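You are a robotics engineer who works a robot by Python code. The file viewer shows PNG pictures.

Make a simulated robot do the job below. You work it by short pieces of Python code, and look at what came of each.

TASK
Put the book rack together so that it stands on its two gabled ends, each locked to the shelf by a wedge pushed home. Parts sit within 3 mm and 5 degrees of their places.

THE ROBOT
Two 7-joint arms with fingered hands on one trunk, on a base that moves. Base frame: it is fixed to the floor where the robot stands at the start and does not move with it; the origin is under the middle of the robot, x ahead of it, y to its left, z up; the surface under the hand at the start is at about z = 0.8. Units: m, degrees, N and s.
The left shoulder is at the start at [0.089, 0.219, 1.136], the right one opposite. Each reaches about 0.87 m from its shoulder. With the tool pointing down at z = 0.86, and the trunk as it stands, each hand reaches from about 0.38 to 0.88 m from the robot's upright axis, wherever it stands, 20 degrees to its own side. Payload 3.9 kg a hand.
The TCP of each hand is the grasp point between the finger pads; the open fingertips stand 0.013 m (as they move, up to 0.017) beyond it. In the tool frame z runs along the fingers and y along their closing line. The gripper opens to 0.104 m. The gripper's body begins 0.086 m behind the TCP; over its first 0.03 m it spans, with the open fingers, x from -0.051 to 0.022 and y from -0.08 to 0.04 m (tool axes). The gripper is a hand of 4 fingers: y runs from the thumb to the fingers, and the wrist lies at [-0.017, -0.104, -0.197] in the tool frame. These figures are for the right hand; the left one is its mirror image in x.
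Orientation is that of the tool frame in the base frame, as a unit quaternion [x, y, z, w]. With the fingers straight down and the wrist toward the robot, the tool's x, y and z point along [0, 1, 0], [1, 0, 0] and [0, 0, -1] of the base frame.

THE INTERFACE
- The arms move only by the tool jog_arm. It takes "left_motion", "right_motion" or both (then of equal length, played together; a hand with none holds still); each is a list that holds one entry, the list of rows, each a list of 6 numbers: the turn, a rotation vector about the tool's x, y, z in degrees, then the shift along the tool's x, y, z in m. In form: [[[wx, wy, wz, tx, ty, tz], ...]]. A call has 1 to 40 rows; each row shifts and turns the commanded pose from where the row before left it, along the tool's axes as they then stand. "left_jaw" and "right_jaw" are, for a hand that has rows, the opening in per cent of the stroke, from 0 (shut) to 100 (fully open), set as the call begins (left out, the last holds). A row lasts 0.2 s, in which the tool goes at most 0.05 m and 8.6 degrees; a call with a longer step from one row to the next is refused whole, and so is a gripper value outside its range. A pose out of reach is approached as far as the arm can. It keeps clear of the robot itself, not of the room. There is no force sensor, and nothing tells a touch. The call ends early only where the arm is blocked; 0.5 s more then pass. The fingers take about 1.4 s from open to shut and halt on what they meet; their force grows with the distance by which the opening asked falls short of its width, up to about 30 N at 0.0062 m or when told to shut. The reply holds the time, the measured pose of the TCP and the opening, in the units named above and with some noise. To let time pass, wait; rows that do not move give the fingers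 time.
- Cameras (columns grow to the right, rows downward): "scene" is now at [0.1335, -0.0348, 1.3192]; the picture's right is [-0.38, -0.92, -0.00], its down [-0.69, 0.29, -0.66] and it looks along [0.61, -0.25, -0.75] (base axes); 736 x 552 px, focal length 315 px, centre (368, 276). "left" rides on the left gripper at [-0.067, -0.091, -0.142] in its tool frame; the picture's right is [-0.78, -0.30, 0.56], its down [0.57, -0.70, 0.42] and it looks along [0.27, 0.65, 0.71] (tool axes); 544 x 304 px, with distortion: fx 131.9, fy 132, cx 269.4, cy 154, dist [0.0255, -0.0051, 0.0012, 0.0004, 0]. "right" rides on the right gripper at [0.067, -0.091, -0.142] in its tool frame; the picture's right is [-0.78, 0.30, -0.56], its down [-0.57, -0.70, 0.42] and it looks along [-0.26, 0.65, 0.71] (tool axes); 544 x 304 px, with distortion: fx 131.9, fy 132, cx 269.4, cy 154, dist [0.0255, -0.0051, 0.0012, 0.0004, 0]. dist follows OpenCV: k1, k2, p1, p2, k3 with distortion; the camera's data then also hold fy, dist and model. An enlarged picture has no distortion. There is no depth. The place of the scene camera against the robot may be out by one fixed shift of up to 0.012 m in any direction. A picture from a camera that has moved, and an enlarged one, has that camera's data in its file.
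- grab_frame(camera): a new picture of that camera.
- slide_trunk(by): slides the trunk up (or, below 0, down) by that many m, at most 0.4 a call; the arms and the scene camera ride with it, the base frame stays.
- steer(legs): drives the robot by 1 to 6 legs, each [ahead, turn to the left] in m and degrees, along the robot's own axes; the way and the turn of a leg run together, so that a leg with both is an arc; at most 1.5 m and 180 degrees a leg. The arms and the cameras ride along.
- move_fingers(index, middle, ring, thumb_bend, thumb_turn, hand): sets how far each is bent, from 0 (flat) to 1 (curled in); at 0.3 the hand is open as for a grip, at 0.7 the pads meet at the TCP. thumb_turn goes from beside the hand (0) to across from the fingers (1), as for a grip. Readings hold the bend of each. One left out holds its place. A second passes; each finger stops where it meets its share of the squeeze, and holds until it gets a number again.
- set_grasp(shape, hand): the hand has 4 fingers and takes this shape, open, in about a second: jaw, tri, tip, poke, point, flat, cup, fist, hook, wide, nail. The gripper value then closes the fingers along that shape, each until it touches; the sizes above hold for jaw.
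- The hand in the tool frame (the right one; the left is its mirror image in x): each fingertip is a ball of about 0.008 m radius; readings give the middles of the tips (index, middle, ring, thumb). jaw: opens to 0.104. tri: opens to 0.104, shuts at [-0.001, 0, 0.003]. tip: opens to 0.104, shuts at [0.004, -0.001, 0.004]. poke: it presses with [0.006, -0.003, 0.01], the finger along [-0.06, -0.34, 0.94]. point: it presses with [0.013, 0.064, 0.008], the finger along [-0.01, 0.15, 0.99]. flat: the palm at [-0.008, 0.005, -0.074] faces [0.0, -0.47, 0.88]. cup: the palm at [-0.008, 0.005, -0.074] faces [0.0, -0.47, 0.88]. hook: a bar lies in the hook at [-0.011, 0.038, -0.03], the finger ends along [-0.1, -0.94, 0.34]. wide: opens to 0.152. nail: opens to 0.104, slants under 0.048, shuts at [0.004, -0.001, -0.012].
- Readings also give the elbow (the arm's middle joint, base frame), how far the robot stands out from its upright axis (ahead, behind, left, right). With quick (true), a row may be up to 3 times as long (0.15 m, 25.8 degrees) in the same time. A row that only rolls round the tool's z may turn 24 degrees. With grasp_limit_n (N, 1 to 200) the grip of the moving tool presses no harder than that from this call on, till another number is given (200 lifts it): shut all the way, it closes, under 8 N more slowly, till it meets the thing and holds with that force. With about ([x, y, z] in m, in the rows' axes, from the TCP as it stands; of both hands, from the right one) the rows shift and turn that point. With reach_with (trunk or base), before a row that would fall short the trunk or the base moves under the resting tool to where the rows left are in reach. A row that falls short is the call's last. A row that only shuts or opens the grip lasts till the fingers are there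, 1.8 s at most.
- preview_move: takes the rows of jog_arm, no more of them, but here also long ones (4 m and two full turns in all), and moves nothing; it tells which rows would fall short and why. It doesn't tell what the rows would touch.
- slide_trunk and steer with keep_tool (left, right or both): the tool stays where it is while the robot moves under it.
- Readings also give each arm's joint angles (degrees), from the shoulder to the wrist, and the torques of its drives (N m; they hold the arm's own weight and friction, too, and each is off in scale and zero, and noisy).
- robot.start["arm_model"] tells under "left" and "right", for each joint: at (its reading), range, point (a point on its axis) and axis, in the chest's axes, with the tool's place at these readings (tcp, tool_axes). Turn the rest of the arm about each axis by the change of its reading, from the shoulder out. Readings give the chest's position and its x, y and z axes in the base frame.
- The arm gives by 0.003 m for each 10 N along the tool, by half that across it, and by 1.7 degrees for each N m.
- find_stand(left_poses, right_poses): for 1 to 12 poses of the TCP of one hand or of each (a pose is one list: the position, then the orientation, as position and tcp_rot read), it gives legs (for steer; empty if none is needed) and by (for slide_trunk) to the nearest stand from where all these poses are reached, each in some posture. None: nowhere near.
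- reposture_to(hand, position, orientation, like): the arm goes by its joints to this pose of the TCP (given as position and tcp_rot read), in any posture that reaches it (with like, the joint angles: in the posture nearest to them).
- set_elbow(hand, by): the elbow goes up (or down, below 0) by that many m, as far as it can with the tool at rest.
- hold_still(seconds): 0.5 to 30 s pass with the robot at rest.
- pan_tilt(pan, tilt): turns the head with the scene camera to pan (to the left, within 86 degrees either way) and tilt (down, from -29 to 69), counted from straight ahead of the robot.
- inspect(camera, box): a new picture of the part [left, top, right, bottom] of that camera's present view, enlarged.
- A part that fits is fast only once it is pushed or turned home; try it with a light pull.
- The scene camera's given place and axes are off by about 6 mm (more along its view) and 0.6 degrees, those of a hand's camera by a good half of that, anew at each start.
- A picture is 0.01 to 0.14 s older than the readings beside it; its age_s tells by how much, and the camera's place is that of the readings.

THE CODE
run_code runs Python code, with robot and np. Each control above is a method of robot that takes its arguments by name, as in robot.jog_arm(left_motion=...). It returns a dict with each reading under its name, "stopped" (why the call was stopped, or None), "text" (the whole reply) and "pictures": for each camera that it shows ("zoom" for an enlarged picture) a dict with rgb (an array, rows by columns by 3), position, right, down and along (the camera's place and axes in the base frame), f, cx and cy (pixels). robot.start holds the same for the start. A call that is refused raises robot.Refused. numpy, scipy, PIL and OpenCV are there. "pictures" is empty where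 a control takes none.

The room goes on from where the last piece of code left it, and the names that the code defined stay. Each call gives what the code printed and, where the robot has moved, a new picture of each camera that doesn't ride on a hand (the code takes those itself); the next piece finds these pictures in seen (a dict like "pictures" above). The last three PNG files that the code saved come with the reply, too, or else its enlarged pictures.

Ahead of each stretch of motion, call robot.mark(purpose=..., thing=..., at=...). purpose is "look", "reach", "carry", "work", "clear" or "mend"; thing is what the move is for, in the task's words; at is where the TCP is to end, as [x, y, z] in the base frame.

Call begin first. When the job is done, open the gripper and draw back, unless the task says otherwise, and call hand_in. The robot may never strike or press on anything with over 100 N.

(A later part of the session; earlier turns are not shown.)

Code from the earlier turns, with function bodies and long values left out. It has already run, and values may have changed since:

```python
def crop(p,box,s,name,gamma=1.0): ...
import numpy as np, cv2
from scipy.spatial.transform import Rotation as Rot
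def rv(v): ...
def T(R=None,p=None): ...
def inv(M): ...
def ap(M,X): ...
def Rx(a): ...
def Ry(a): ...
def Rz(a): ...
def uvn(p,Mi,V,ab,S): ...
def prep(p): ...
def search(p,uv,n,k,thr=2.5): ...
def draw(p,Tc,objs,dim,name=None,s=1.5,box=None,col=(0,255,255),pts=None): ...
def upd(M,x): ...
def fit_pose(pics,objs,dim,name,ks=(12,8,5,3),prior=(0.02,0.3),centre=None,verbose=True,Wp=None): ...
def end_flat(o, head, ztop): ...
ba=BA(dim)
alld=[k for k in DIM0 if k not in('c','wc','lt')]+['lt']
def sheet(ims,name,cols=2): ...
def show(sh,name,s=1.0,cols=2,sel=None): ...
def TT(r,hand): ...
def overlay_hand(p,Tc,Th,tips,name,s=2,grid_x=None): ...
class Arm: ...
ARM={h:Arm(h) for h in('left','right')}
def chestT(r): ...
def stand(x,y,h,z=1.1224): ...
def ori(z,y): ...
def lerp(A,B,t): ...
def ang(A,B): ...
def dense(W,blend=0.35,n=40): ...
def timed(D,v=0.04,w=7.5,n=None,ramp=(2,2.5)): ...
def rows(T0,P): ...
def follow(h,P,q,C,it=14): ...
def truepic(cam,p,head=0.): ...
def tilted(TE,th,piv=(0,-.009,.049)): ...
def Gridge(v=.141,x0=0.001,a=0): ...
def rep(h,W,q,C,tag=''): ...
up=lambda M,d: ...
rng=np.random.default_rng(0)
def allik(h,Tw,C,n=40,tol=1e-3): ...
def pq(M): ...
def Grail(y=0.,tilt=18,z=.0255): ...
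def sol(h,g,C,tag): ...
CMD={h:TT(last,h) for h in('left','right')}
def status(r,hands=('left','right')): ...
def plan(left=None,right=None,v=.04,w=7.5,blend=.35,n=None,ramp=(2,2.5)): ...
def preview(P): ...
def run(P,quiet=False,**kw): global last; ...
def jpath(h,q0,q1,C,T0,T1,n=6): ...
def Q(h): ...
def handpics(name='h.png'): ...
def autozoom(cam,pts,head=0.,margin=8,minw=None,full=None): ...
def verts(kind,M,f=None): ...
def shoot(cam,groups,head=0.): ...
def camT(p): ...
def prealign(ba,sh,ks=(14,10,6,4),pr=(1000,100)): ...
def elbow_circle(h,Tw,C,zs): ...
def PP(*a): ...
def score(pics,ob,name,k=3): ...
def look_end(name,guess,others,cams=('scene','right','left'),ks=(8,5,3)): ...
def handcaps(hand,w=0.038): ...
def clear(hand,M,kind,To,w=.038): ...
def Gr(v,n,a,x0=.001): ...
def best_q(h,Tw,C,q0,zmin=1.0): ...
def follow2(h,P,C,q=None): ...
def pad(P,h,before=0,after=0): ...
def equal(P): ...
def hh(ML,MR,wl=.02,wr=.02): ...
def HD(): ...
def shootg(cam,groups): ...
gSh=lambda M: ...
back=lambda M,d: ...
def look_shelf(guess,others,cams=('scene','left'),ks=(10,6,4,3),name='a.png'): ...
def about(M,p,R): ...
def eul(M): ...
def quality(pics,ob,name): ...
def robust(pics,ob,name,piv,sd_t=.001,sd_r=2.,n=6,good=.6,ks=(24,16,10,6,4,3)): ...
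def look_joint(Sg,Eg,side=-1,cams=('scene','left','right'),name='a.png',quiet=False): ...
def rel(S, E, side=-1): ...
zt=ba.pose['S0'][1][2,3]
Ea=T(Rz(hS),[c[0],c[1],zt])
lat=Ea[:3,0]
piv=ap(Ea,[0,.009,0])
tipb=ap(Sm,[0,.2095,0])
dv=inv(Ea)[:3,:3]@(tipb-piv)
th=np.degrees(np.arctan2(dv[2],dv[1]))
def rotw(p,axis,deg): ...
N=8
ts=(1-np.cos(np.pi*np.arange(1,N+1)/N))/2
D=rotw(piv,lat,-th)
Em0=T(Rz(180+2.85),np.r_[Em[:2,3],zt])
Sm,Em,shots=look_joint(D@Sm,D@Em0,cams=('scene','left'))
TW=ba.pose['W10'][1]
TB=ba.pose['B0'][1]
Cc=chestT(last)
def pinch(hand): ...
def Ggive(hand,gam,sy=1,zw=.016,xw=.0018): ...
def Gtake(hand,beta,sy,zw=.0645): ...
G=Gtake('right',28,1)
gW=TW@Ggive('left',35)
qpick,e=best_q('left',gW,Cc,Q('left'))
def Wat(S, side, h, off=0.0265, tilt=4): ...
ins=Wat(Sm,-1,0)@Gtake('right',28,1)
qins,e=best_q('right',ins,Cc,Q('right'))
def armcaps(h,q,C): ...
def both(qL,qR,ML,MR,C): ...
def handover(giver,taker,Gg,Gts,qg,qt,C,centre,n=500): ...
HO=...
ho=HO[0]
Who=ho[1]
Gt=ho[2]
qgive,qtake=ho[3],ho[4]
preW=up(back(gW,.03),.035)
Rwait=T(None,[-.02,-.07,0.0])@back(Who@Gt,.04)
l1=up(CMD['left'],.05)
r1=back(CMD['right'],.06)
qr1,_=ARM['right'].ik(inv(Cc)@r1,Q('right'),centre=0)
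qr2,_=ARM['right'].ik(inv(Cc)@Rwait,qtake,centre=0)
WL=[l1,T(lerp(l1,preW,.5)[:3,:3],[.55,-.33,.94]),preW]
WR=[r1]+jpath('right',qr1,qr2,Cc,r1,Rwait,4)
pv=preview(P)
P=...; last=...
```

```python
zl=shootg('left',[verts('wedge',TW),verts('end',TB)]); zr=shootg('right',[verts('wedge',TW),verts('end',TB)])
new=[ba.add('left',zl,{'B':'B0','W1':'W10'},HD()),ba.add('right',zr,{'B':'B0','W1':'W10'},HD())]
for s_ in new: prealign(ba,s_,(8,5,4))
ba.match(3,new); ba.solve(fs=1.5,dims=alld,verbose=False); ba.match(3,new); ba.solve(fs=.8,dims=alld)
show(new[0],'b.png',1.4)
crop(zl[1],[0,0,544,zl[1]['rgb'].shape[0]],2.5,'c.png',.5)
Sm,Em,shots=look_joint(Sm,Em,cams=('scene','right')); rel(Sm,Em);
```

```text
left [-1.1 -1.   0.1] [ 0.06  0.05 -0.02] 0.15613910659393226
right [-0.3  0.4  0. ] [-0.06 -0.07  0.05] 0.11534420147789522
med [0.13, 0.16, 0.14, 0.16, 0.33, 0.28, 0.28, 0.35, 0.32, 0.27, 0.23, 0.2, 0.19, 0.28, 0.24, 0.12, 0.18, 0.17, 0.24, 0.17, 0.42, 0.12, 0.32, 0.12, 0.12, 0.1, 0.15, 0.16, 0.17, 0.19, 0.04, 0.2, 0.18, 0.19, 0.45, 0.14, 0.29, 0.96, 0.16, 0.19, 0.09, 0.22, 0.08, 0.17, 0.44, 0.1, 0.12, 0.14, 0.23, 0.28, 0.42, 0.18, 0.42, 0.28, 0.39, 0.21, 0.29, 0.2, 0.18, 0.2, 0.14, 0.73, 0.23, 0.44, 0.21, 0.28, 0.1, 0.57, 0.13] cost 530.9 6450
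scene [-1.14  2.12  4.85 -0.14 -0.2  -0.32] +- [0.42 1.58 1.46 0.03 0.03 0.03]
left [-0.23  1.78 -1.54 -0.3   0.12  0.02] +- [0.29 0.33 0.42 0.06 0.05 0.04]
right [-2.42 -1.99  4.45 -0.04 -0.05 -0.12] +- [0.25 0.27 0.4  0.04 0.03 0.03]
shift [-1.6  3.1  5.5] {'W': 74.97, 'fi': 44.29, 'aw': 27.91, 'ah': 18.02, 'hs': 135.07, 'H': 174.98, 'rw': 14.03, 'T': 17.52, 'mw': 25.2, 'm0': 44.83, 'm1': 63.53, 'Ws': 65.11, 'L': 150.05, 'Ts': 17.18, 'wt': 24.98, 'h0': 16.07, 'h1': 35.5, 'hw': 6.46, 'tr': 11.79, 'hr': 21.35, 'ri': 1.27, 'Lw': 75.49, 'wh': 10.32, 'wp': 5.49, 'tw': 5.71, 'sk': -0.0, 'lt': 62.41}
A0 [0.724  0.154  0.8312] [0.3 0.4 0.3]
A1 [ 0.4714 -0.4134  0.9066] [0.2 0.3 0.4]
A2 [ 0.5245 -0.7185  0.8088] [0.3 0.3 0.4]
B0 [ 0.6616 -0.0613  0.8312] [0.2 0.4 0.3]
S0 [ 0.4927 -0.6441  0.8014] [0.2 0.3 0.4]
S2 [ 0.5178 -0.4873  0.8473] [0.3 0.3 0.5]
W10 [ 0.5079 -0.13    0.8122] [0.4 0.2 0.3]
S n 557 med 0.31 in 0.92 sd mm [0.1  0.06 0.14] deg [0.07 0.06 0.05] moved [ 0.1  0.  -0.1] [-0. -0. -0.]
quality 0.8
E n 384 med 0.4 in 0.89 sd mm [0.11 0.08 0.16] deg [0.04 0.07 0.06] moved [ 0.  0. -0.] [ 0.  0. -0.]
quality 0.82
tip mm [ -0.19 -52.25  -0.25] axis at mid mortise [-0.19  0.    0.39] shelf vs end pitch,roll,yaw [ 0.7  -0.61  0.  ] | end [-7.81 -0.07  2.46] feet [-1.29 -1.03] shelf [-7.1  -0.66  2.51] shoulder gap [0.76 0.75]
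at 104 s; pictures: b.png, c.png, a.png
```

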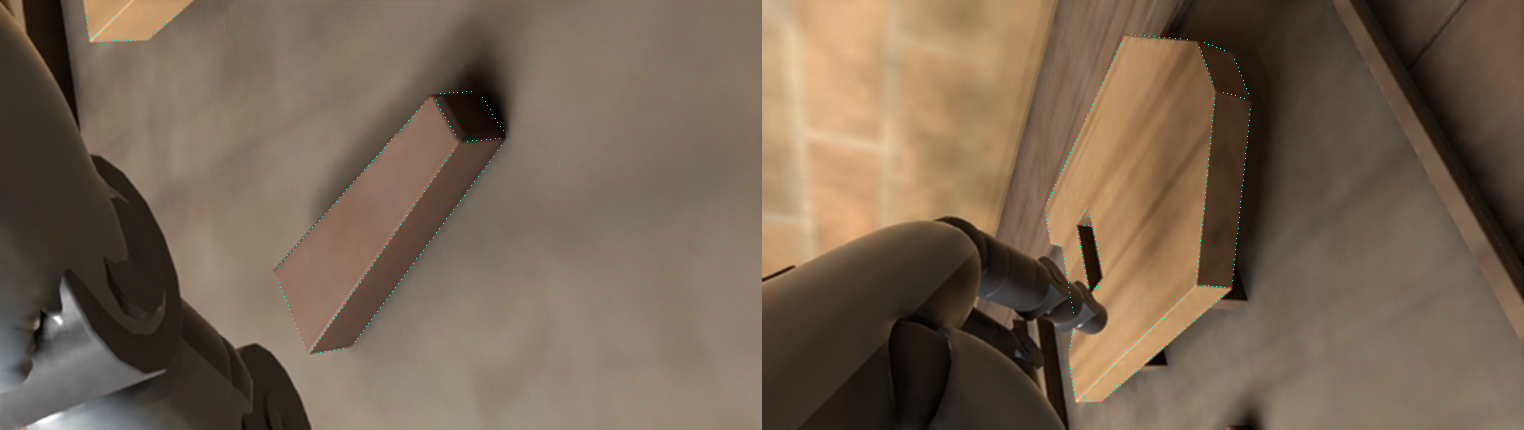

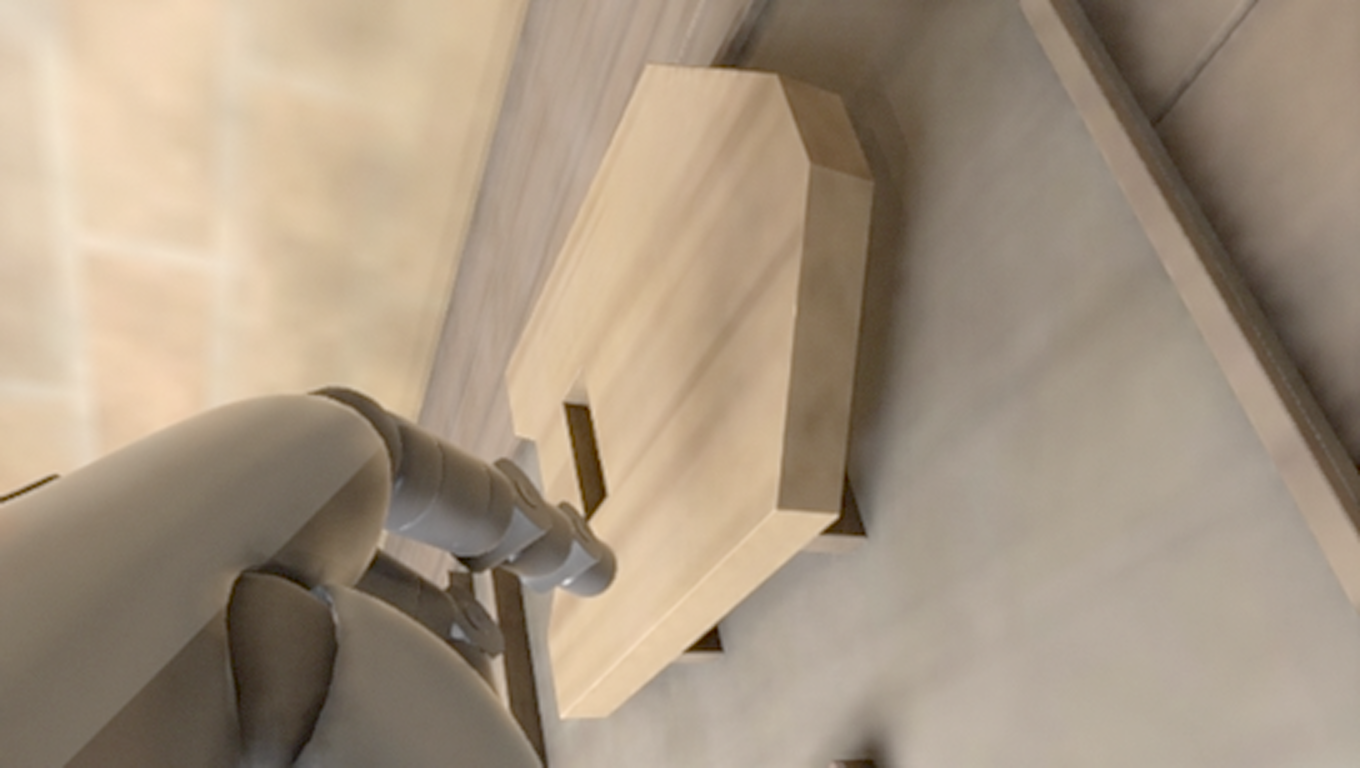

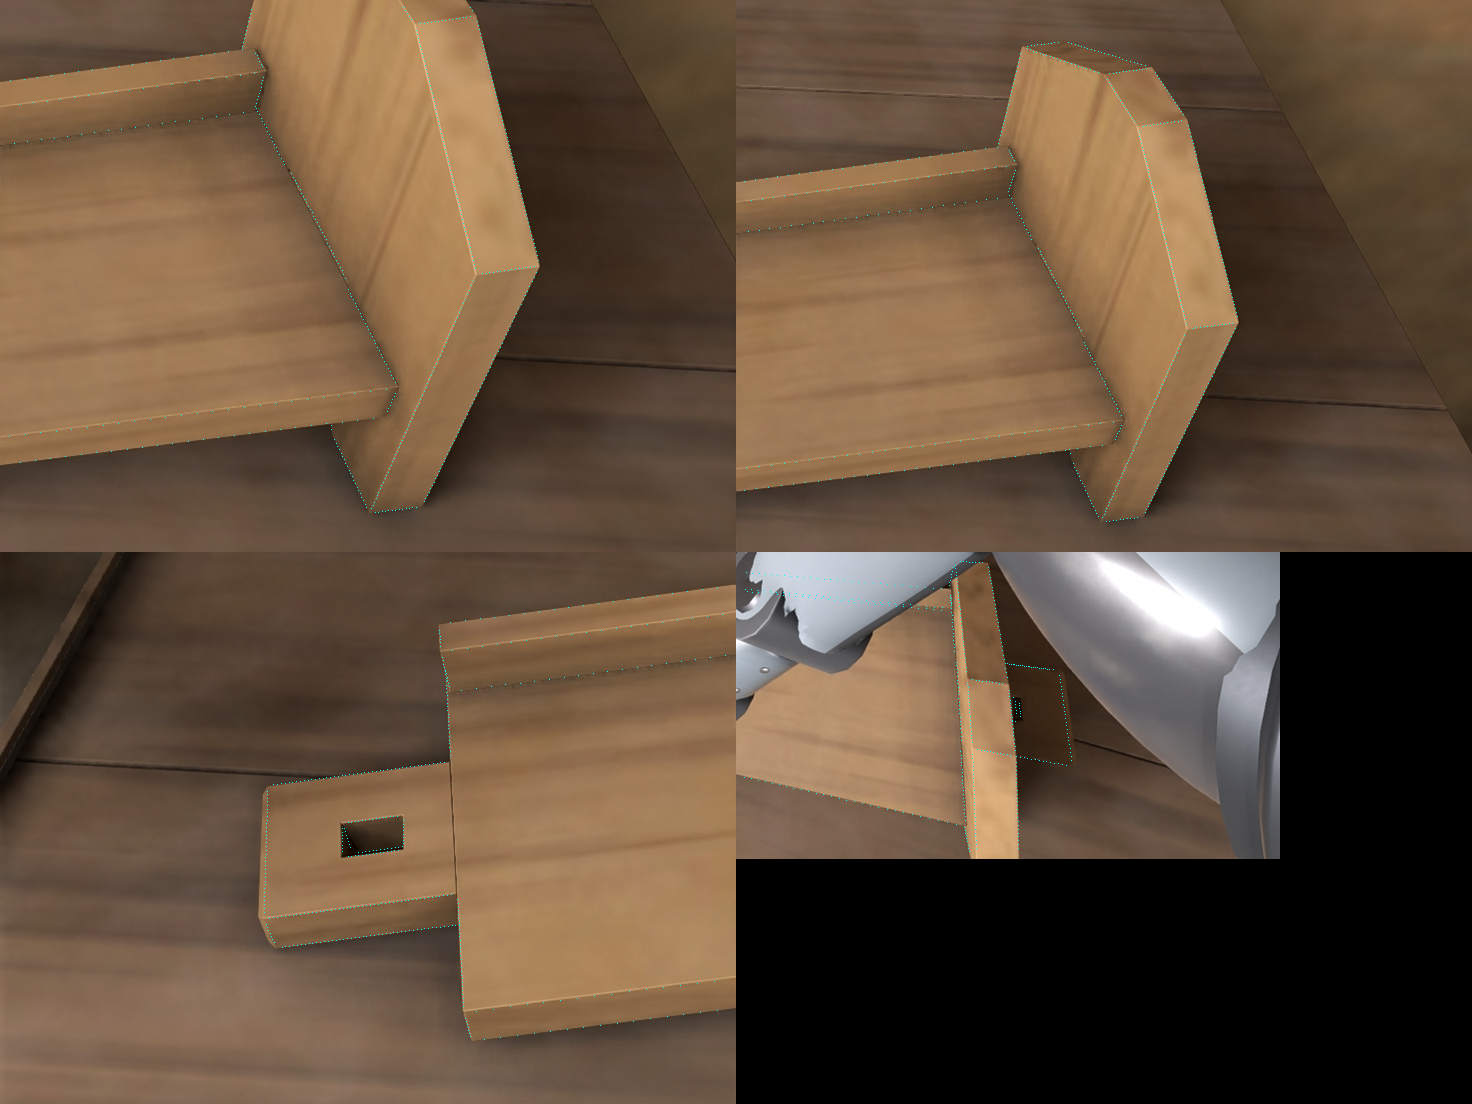

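```python
TW=ba.pose['W10'][1]; TB=ba.pose['B0'][1]; zt=ba.pose['S0'][1][2,3]
gW=TW@Ggive('left',30)
tgt=up(gW,.02)
robot.mark(purpose='reach',thing='wedge',at=[float(x) for x in gW[:3,3]])
P=plan(left=[tgt],v=.012); P['right']=[CMD['right']]*len(P['left'])
r=run(P,left_jaw=26,right_jaw=26)
print(r['left_fingertips'],r['left_bend'],r['right_fingertips'],r['right_bend'])
print('tips in wedge frame',ap(inv(TW)@TT(r,'left'),r['left_fingertips'])*1e3)
z=autozoom('left',np.r_[verts('wedge',TW),ap(TT(r,'left'),r['left_fingertips'])],HD()); overlay_hand(z,ba.camtrue('left',z),TT(r,'left'),r['left_fingertips'],'a.png',2)
z=autozoom('scene',ap(TT(r,'right'),r['right_fingertips']),HD()); overlay_hand(z,ba.camtrue('scene',z,HD()),TT(r,'right'),r['right_fingertips'],'b.png',1.3);
```

```text
t 106.0 stopped None base [0.0255, -0.4218, 1.1] chest z 1.1135
left [ 0.5079 -0.1116  0.8392] err mm [ 0.2  0.9 -0.2] deg [ 0.04  0.33 -0.13] w 0.026 q [62.7, 85.8, -91.0, 137.0, 25.3, -82.1, 75.4] tau [10.27, 5.84, 6.72, 0.85, -1.5, -0.46, 0.27]
right [ 0.582  -0.5909  1.1059] err mm [-1.7  1.5  0.8] deg [-0.18  0.07  0.13] w 0.026 q [50.9, 85.1, -24.2, 116.8, 104.8, -68.2, 73.8] tau [18.47, 8.88, 7.65, -1.56, -1.01, 0.73, 0.1]
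[[-0.0073, 0.0189, 0.0042], [0.0112, -0.0033, -0.045], [0.0307, -0.0069, -0.0541], [0.0001, -0.0241, 0.0034]] [0.61, 0.93, 0.95, 0.59, 1.0] [[0.0081, 0.0125, 0.0024], [-0.0107, -0.0031, -0.0478], [-0.0304, -0.0076, -0.0551], [-0.0004, -0.0185, 0.0016]] [0.68, 0.94, 0.95, 0.6, 1.0]
tips in wedge frame [[ 19.6483  20.1231  14.0393]
 [ 71.6242  -1.7992   5.4573]
 [ 89.2878  -5.2708  17.7848]
 [ 24.293  -22.8376  20.1393]]
at 106 s; pictures: scene, a.png, b.png
```

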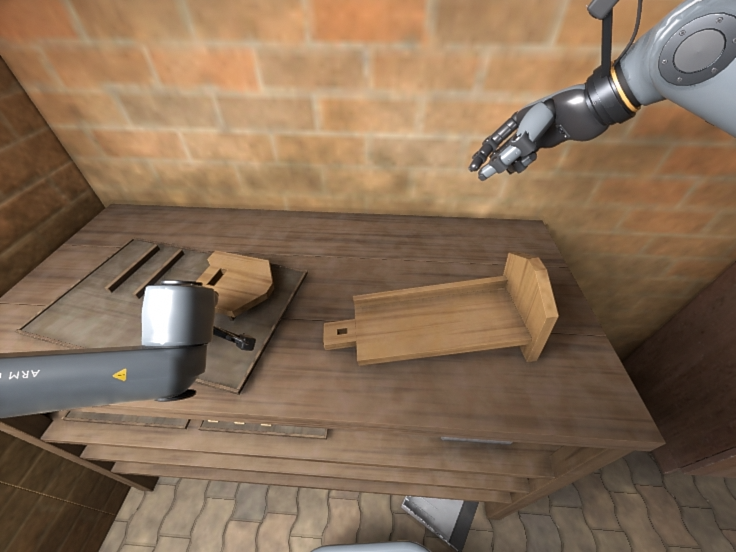

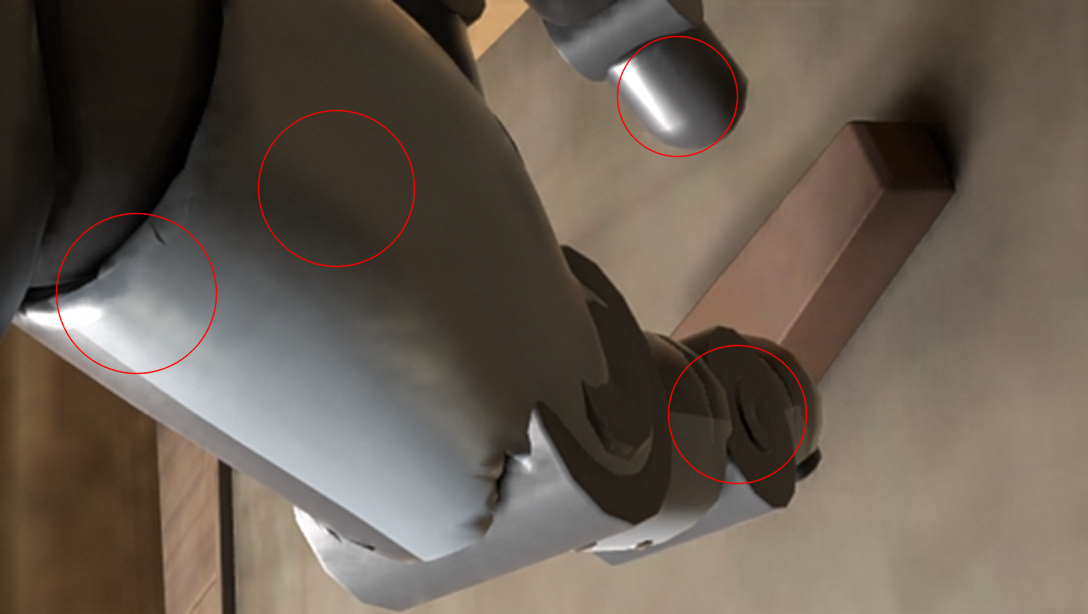

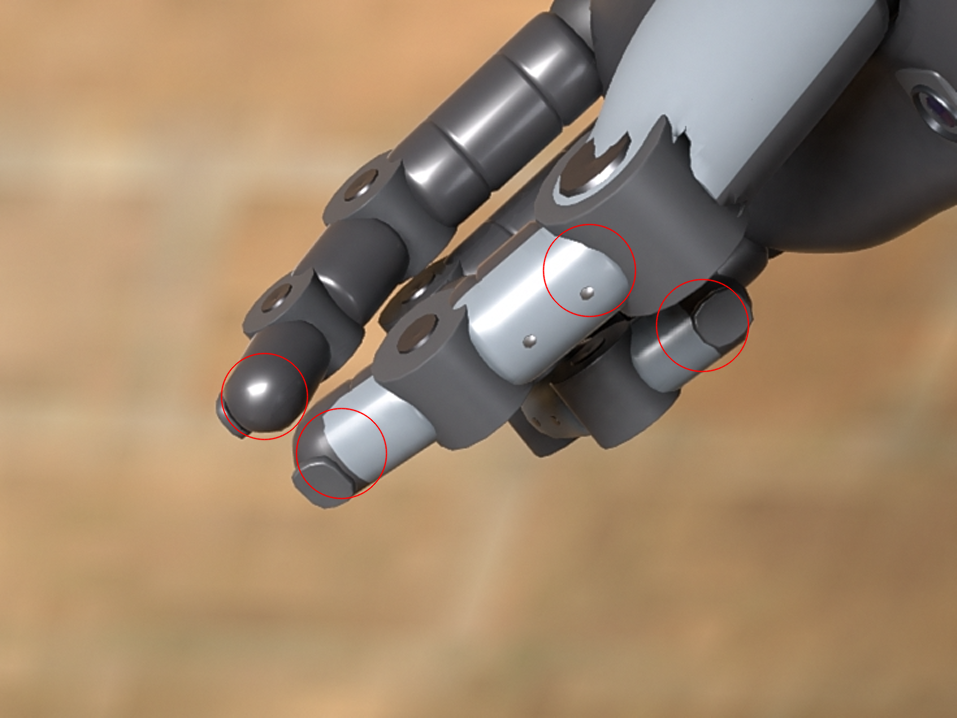

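```python
def PF(hand):
    s=1 if hand=='right' else -1
    y=np.array([s*7.3,26,.7]); y/=np.linalg.norm(y); z=np.array([0,0,1.]); z-=y*(y@z); z/=np.linalg.norm(z)
    return T(np.stack([np.cross(y,z),y,z],1),[s*.0036,-.0015,.0037])
def Ggive(hand,gam,sy=1,zw=.018,xw=.0026):
    return T(ori([-np.cos(np.radians(gam)),0,np.sin(np.radians(gam))],[0,sy,0]),[xw,0,zw])@inv(PF(hand))
def Gtake(hand,beta,sy,zw=.0645):
    return T(ori([0,0,-1],[sy,0,0])@Ry(beta if hand=='right' else -beta),[0,0,zw])@inv(PF(hand))
CMD['left']=T(CMD['left'][:3,:3],TT(last,'left')[:3,3])
gW=TW@Ggive('left',27)
print(ap(inv(TW)@gW,last['left_fingertips'])*1e3)
P=plan(left=[up(gW,.008),gW],v=.006,w=4,blend=.5); pv=preview(P)
if 'every row is in reach' in pv:
    r=run(P); print(ap(inv(TW)@TT(r,'left'),r['left_fingertips'])*1e3, r['right_fingertips'],r['right_bend'])
```

```text
[[  3.5175  20.6467  19.7235]
 [ 52.0931  -6.9937   8.228 ]
 [ 68.0782 -15.9637  20.0615]
 [  1.1855 -22.7589  15.8623]]
{'left': 8} every row is in reach
left fingertips at the last pose, as now bent (base frame): [[0.527, -0.11, 0.815], [0.5, -0.123, 0.864], [0.49, -0.112, 0.879], [0.483, -0.117, 0.813]]
t 107.8 stopped None base [0.0255, -0.4218, 1.1] chest z 1.1127
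left [ 0.5057 -0.1121  0.8233] err mm [-1.2 -1.9  3.5] deg [ 0.03  0.26 -0.17] w 0.025 q [58.2, 80.9, -91.0, 134.8, 19.3, -90.7, 92.5] tau [8.64, 4.87, 5.33, 0.74, -0.82, -0.16, 0.28]
[[  5.8967  20.5455  17.1317]
 [ 55.6013  -8.1616   6.4071]
 [ 71.6361 -17.0248  18.254 ]
 [  5.2025 -21.9309  15.5199]] [[0.0089, 0.0201, 0.0047], [-0.011, -0.0021, -0.0464], [-0.0303, -0.0069, -0.0548], [0.0003, -0.0223, 0.0034]] [0.6, 0.93, 0.95, 0.6, 1.0]
at 108 s; pictures: scene
```

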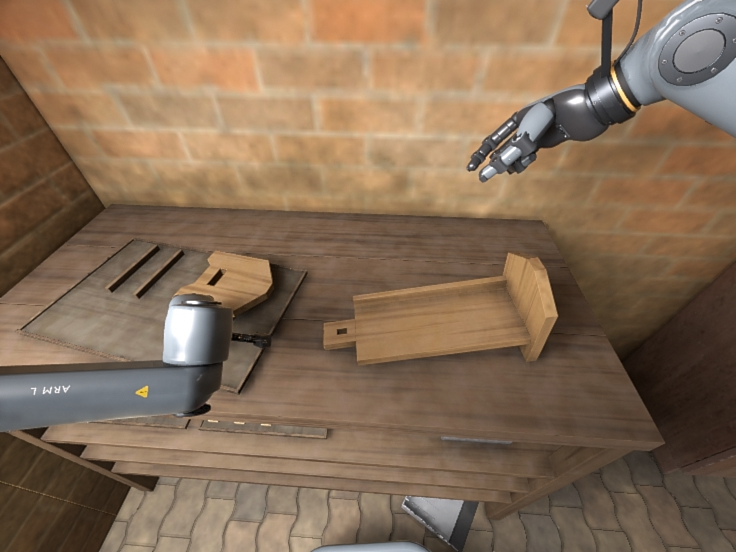

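```python
tips=np.array(last['left_fingertips'])[[0,3]]
z=autozoom('left',np.r_[verts('wedge',TW),ap(TT(last,'left'),tips)],HD()); 
im=draw(z,ba.camtrue('left',z),{'W':('wedge',TW)},ba.dim,'a.png',2.5,pts=[(X,.008) for X in ap(TT(last,'left'),tips)])
z=autozoom('right',np.r_[verts('wedge',TW),ap(TT(last,'left'),tips)],HD(),minw=60); 
im=draw(z,ba.camtrue('right',z),{'W':('wedge',TW)},ba.dim,'b.png',2.5,pts=[(X,.008) for X in ap(TT(last,'left'),tips)])
```

```text
at 108 s; pictures: a.png, b.png
```

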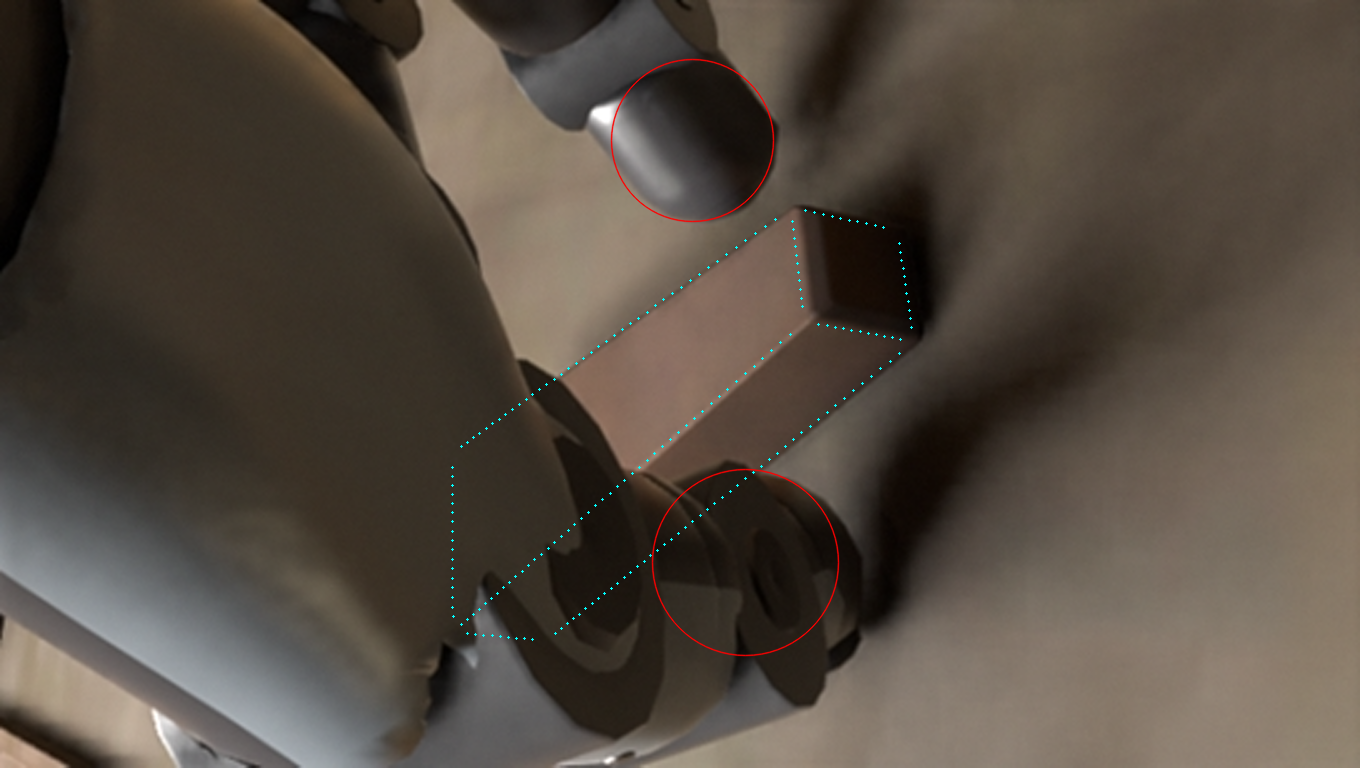

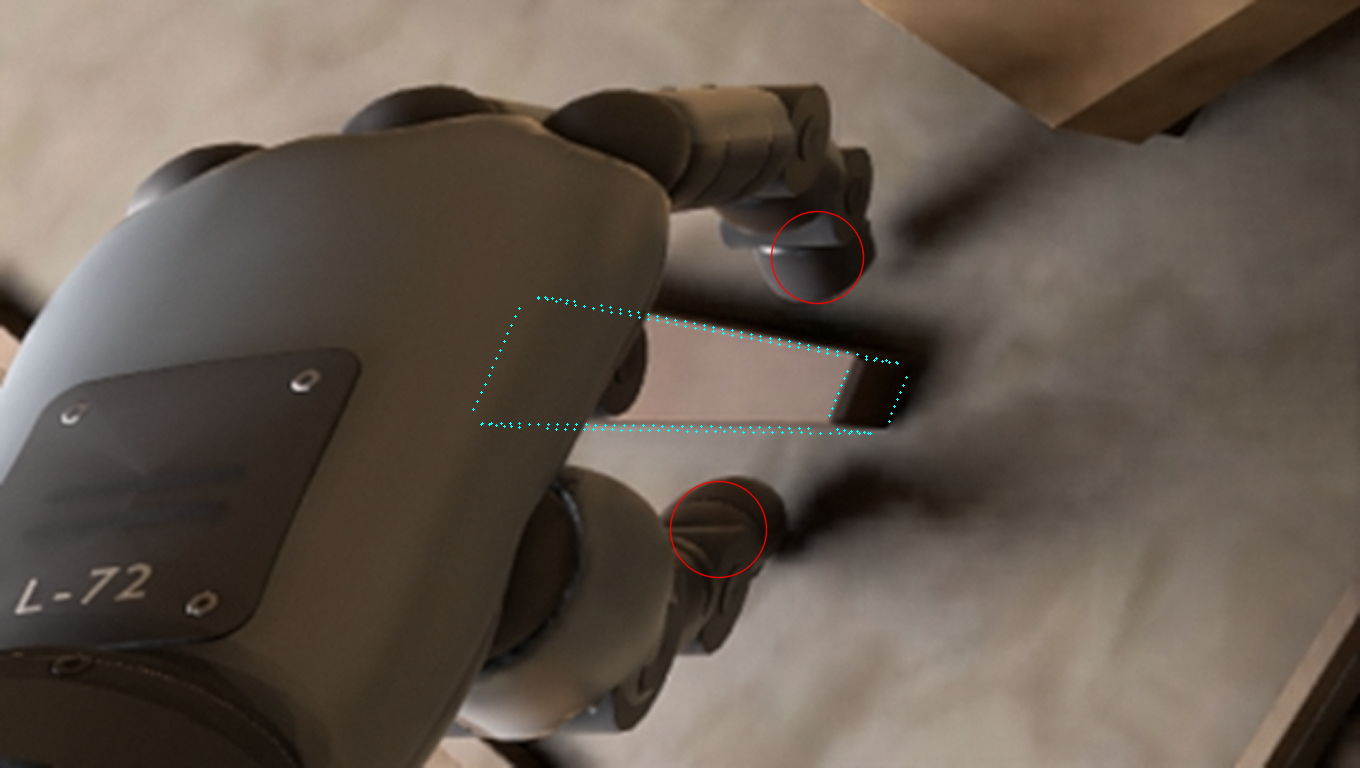

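```python
def PF(hand):
    s=1 if hand=='right' else -1
    y=np.array([s*7.3,26,-1.6]); y/=np.linalg.norm(y); z=np.array([0,0,1.]); z-=y*(y@z); z/=np.linalg.norm(z)
    return T(np.stack([np.cross(y,z),y,z],1),[s*.0036,-.0015,.005])
Mm=TT(last,'left'); thumb=ap(Mm,tips[1])
axw=TW[:3,2]; tgt=rotw(thumb,axw,4.5)@Mm
if ap(tgt,tips[0])[2]>ap(Mm,tips[0])[2]: tgt=rotw(thumb,axw,-4.5)@Mm
tgt=T(None,.0007*TW[:3,1]+.001*axw+[0,0,-.0002])@tgt
print(ap(inv(TW)@tgt,tips)*1e3)
r=run({'left':[lerp(CMD['left'],tgt,.55),tgt]}); print(ap(inv(TW)@TT(r,'left'),r['left_fingertips'])[[0,3]]*1e3)
r=run({'left':[CMD['left']]},left_jaw=0,grasp_limit_n=10); print(ap(inv(TW)@TT(r,'left'),r['left_fingertips'])[[0,3]]*1e3)
def look_wedge(guess,cams,others={},piv=(0,0,.018),sd_r=5,name='a.png',n=10,good=.55,minw=None):
    pics=[]
    for c in cams:
        z=autozoom(c,verts('wedge',guess),HD(),margin=10,minw=minw)
        if z is not None: pics+=PP((c,[z]))
    ob=dict(others); ob['W']=('wedge',guess)
    M=robust(pics,ob,'W',list(piv),sd_t=.001,sd_r=sd_r,n=n,good=good,ks=(18,12,8,6,4,3)); ob['W']=('wedge',M)
    sheet([draw(p,Tc,ob,ba.dim,None,1.4) for p,Tc in pics],name); return M,pics
Wm,pics=look_wedge(TW,('left','right')); print(eul(inv(TW)@Wm),ap(inv(TW)@Wm,[0,0,.018])*1e3)
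```

```text
[[  2.3619  21.169   18.1317]
 [  5.0025 -21.231   16.52  ]]
t 108.6 stopped None base [0.0255, -0.4218, 1.1] chest z 1.1141
left [ 0.5058 -0.112   0.8222] err mm [-0.9 -1.   0.8] deg [ 0.18 -0.07  0.14] w 0.0256 q [59.7, 80.3, -89.4, 133.8, 25.5, -90.6, 88.8] tau [9.06, 4.85, 5.64, 1.41, -1.31, -0.19, 0.36]
[[  3.1445  20.1396  17.0573]
 [  6.0869 -22.499   14.4925]]
t 110.1 stopped None base [0.0255, -0.4218, 1.1] chest z 1.1141
left [ 0.5056 -0.1116  0.8228] err mm [-1.1 -0.6  1.4] deg [-0.08 -0.01  0.07] w 0.0087 q [59.6, 80.3, -89.5, 133.9, 25.5, -90.6, 88.8] tau [9.67, 4.87, 5.86, 1.21, -0.9, -0.41, 0.23]
[[  4.1738   9.1273  15.1876]
 [  8.3606 -14.1735  18.5573]]
W n 45 med 0.93 in 0.64 sd mm [0.38 0.44 0.89] deg [0.47 0.26 1.12] moved [-0.1 -0.1  0. ] [ 0.1 -0.   1.3]
quality 0.29
[-1.89 -7.34 15.59] [-4.6253 -1.011  22.356 ]
at 110 s; pictures: scene, a.png
```

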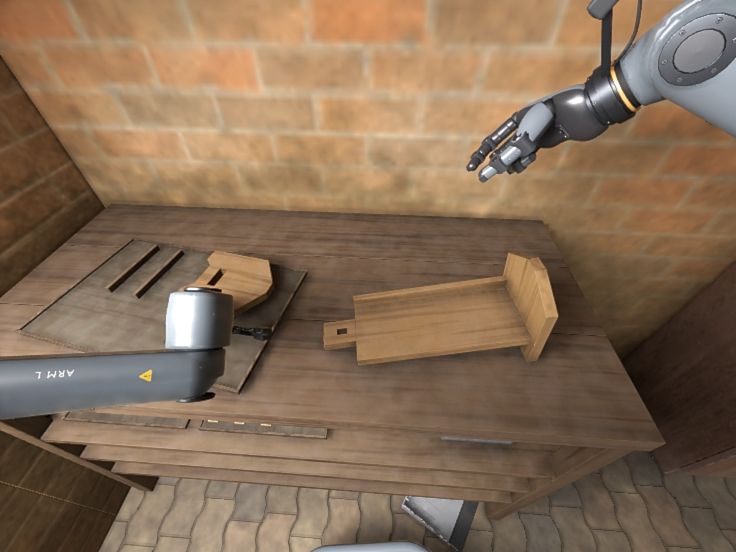

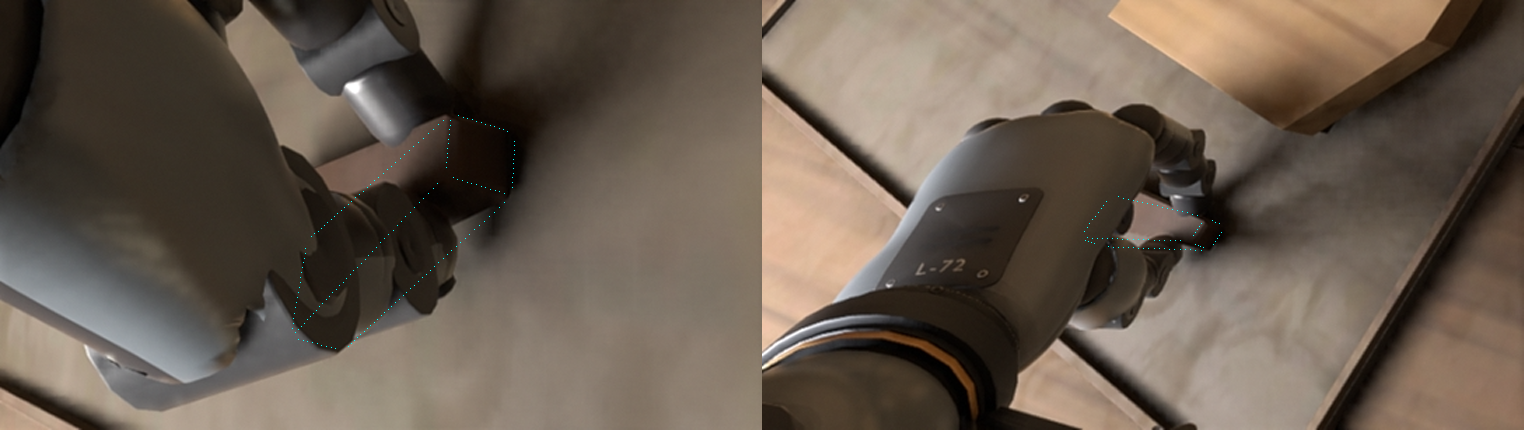

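```python
zr=autozoom('right',np.r_[verts('wedge',TW),ap(TT(last,'left'),tips)],HD(),minw=50); zl=pics[0][0]
crop(zl,[150,20,450,290],4,'a.png',.55); crop(zr,[150,40,450,280],4,'b.png',.55)
pics=PP(('left',[zl]),('right',[zr]))
res=[]
for yaw in np.arange(-30,31,3):
  for roll in (-16,-8,0,8,16):
    for dy in(-.003,-.001,.001):
      for dz in (-.002,.001):
        M=T(None,dy*TW[:3,1]+dz*TW[:3,2]+[0,0,abs(roll)*.0001])@about(TW,[0,0,.017],Rx(yaw)@Rz(roll)); res.append((quality(pics,{'W':('wedge',M)},'W'),yaw,roll,dy,dz,M))
res.sort(key=lambda x:-x[0]); print([np.round(x[:5],3) for x in res[:5]])
cands=[fit_pose(pics,{'W':('wedge',x[5])},ba.dim,'W',ks=(6,4,3),centre=[0,0,.017],prior=(.0005,.02),verbose=False) for x in res[:6]]
Wm=max(cands,key=lambda M:quality(pics,{'W':('wedge',M)},'W')); print(quality(pics,{'W':('wedge',Wm)},'W'),eul(inv(TW)@Wm),ap(inv(TW)@Wm,[0,0,.018])*1e3)
print('tips',ap(inv(Wm)@TT(last,'left'),last['left_fingertips'])[[0,3]]*1e3)
sheet([draw(p,Tc,{'W':('wedge',Wm)},ba.dim,None,1.4) for p,Tc in pics],'c.png')
```

```text
[array([ 0.203, -9.   ,  8.   , -0.001,  0.001]), array([ 0.19 ,  3.   ,  8.   , -0.003,  0.001]), array([ 0.189, -6.   ,  8.   , -0.001, -0.002]), array([ 0.188, -9.   ,  0.   , -0.001, -0.002]), array([ 0.185, -3.   ,  0.   , -0.001, -0.002])]
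0.27521397735941866 [-8.62  0.62 12.47] [ 0.3809 -0.6927 19.0348]
tips [[  5.9111   9.2271  15.6465]
 [  4.9167 -14.664   15.4648]]
at 110 s; pictures: a.png, b.png, c.png
```

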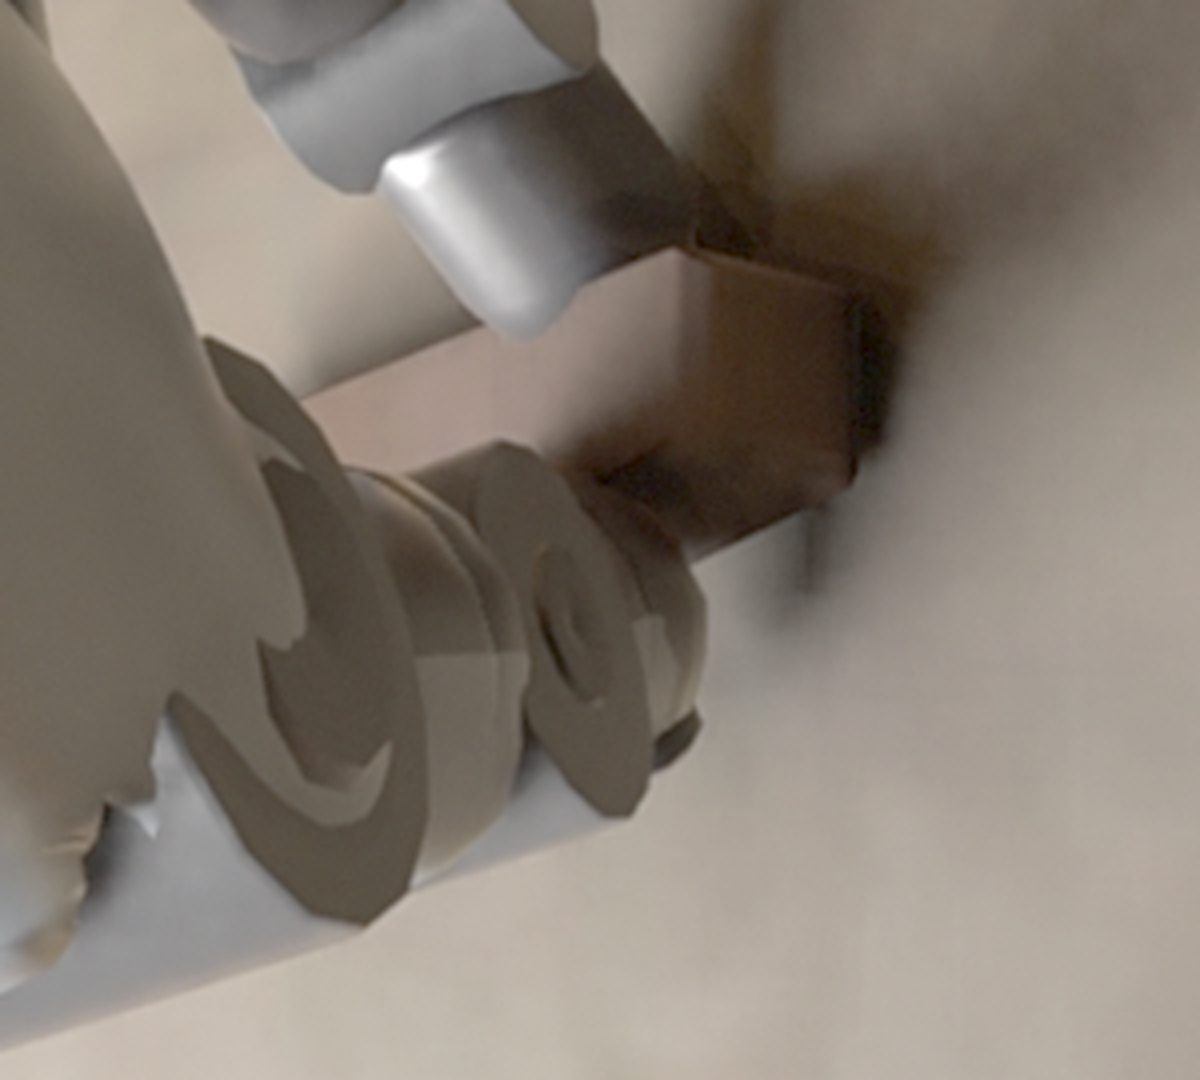

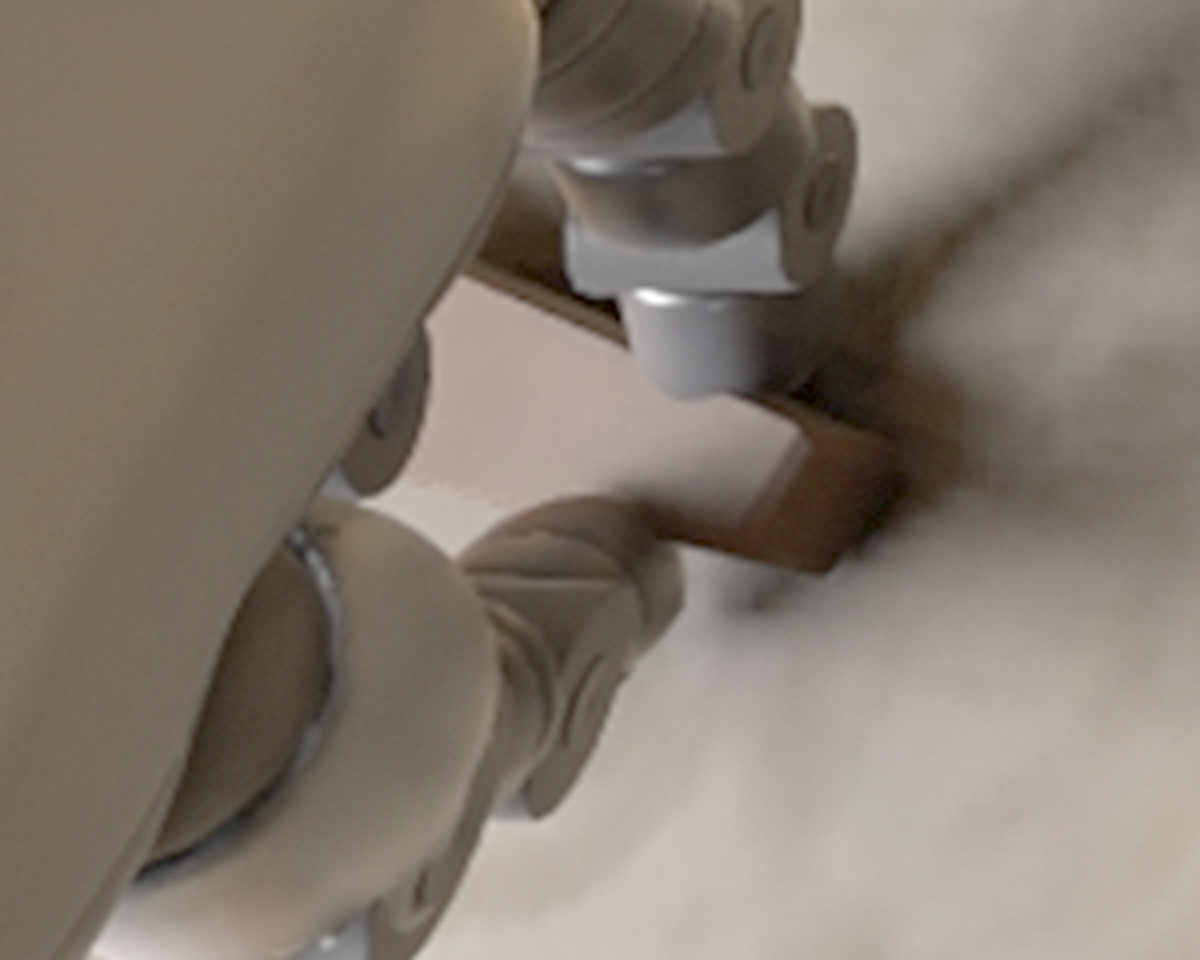

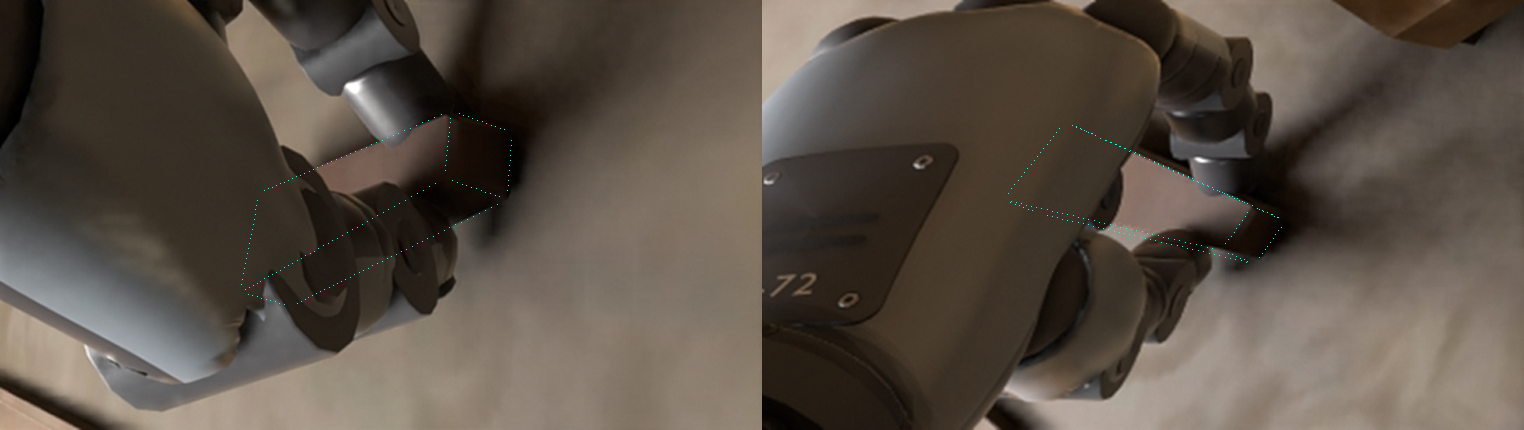

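```python
GW=inv(TT(last,'left'))@Wm
tgt=up(CMD['left'],.017)
robot.mark(purpose='carry',thing='wedge',at=[float(x) for x in tgt[:3,3]])
r=run(plan(left=[tgt],v=.006)); print(r['left_fingertips'])
Wm,pics=look_wedge(TT(last,'left')@GW,('left','right'),good=.3); GW2=inv(TT(last,'left'))@Wm; print(eul(inv(GW)@GW2))
print('tips',ap(inv(Wm)@TT(last,'left'),last['left_fingertips'])[[0,3]]*1e3)
crop(pics[0][0],[150,20,450,290],3,'b.png',.55)
```

```text
t 111.5 stopped None base [0.0255, -0.4218, 1.1] chest z 1.1114
left [ 0.5058 -0.1117  0.8383] err mm [-0.9 -0.7 -0.1] deg [0.07 0.19 0.04] w 0.0076 q [62.7, 82.2, -89.8, 135.7, 28.3, -90.9, 88.0] tau [11.03, 5.38, 6.43, 0.99, -1.5, -0.51, 0.31]
[[-0.008, 0.0103, 0.0033], [0.0108, -0.003, -0.0553], [0.0296, -0.0054, -0.0625], [0.0005, -0.0142, 0.0032]]
W n 54 med 0.52 in 0.83 sd mm [0.42 0.29 0.71] deg [0.37 0.26 1.71] moved [-0.3  0.3  0.5] [0.  0.1 0.2]
quality 0.35
[ 3.98 -3.39 -8.1 ]
tips [[  6.4339  10.7352  14.5988]
 [  6.7327 -15.194   14.288 ]]
at 112 s; pictures: scene, a.png, b.png
```

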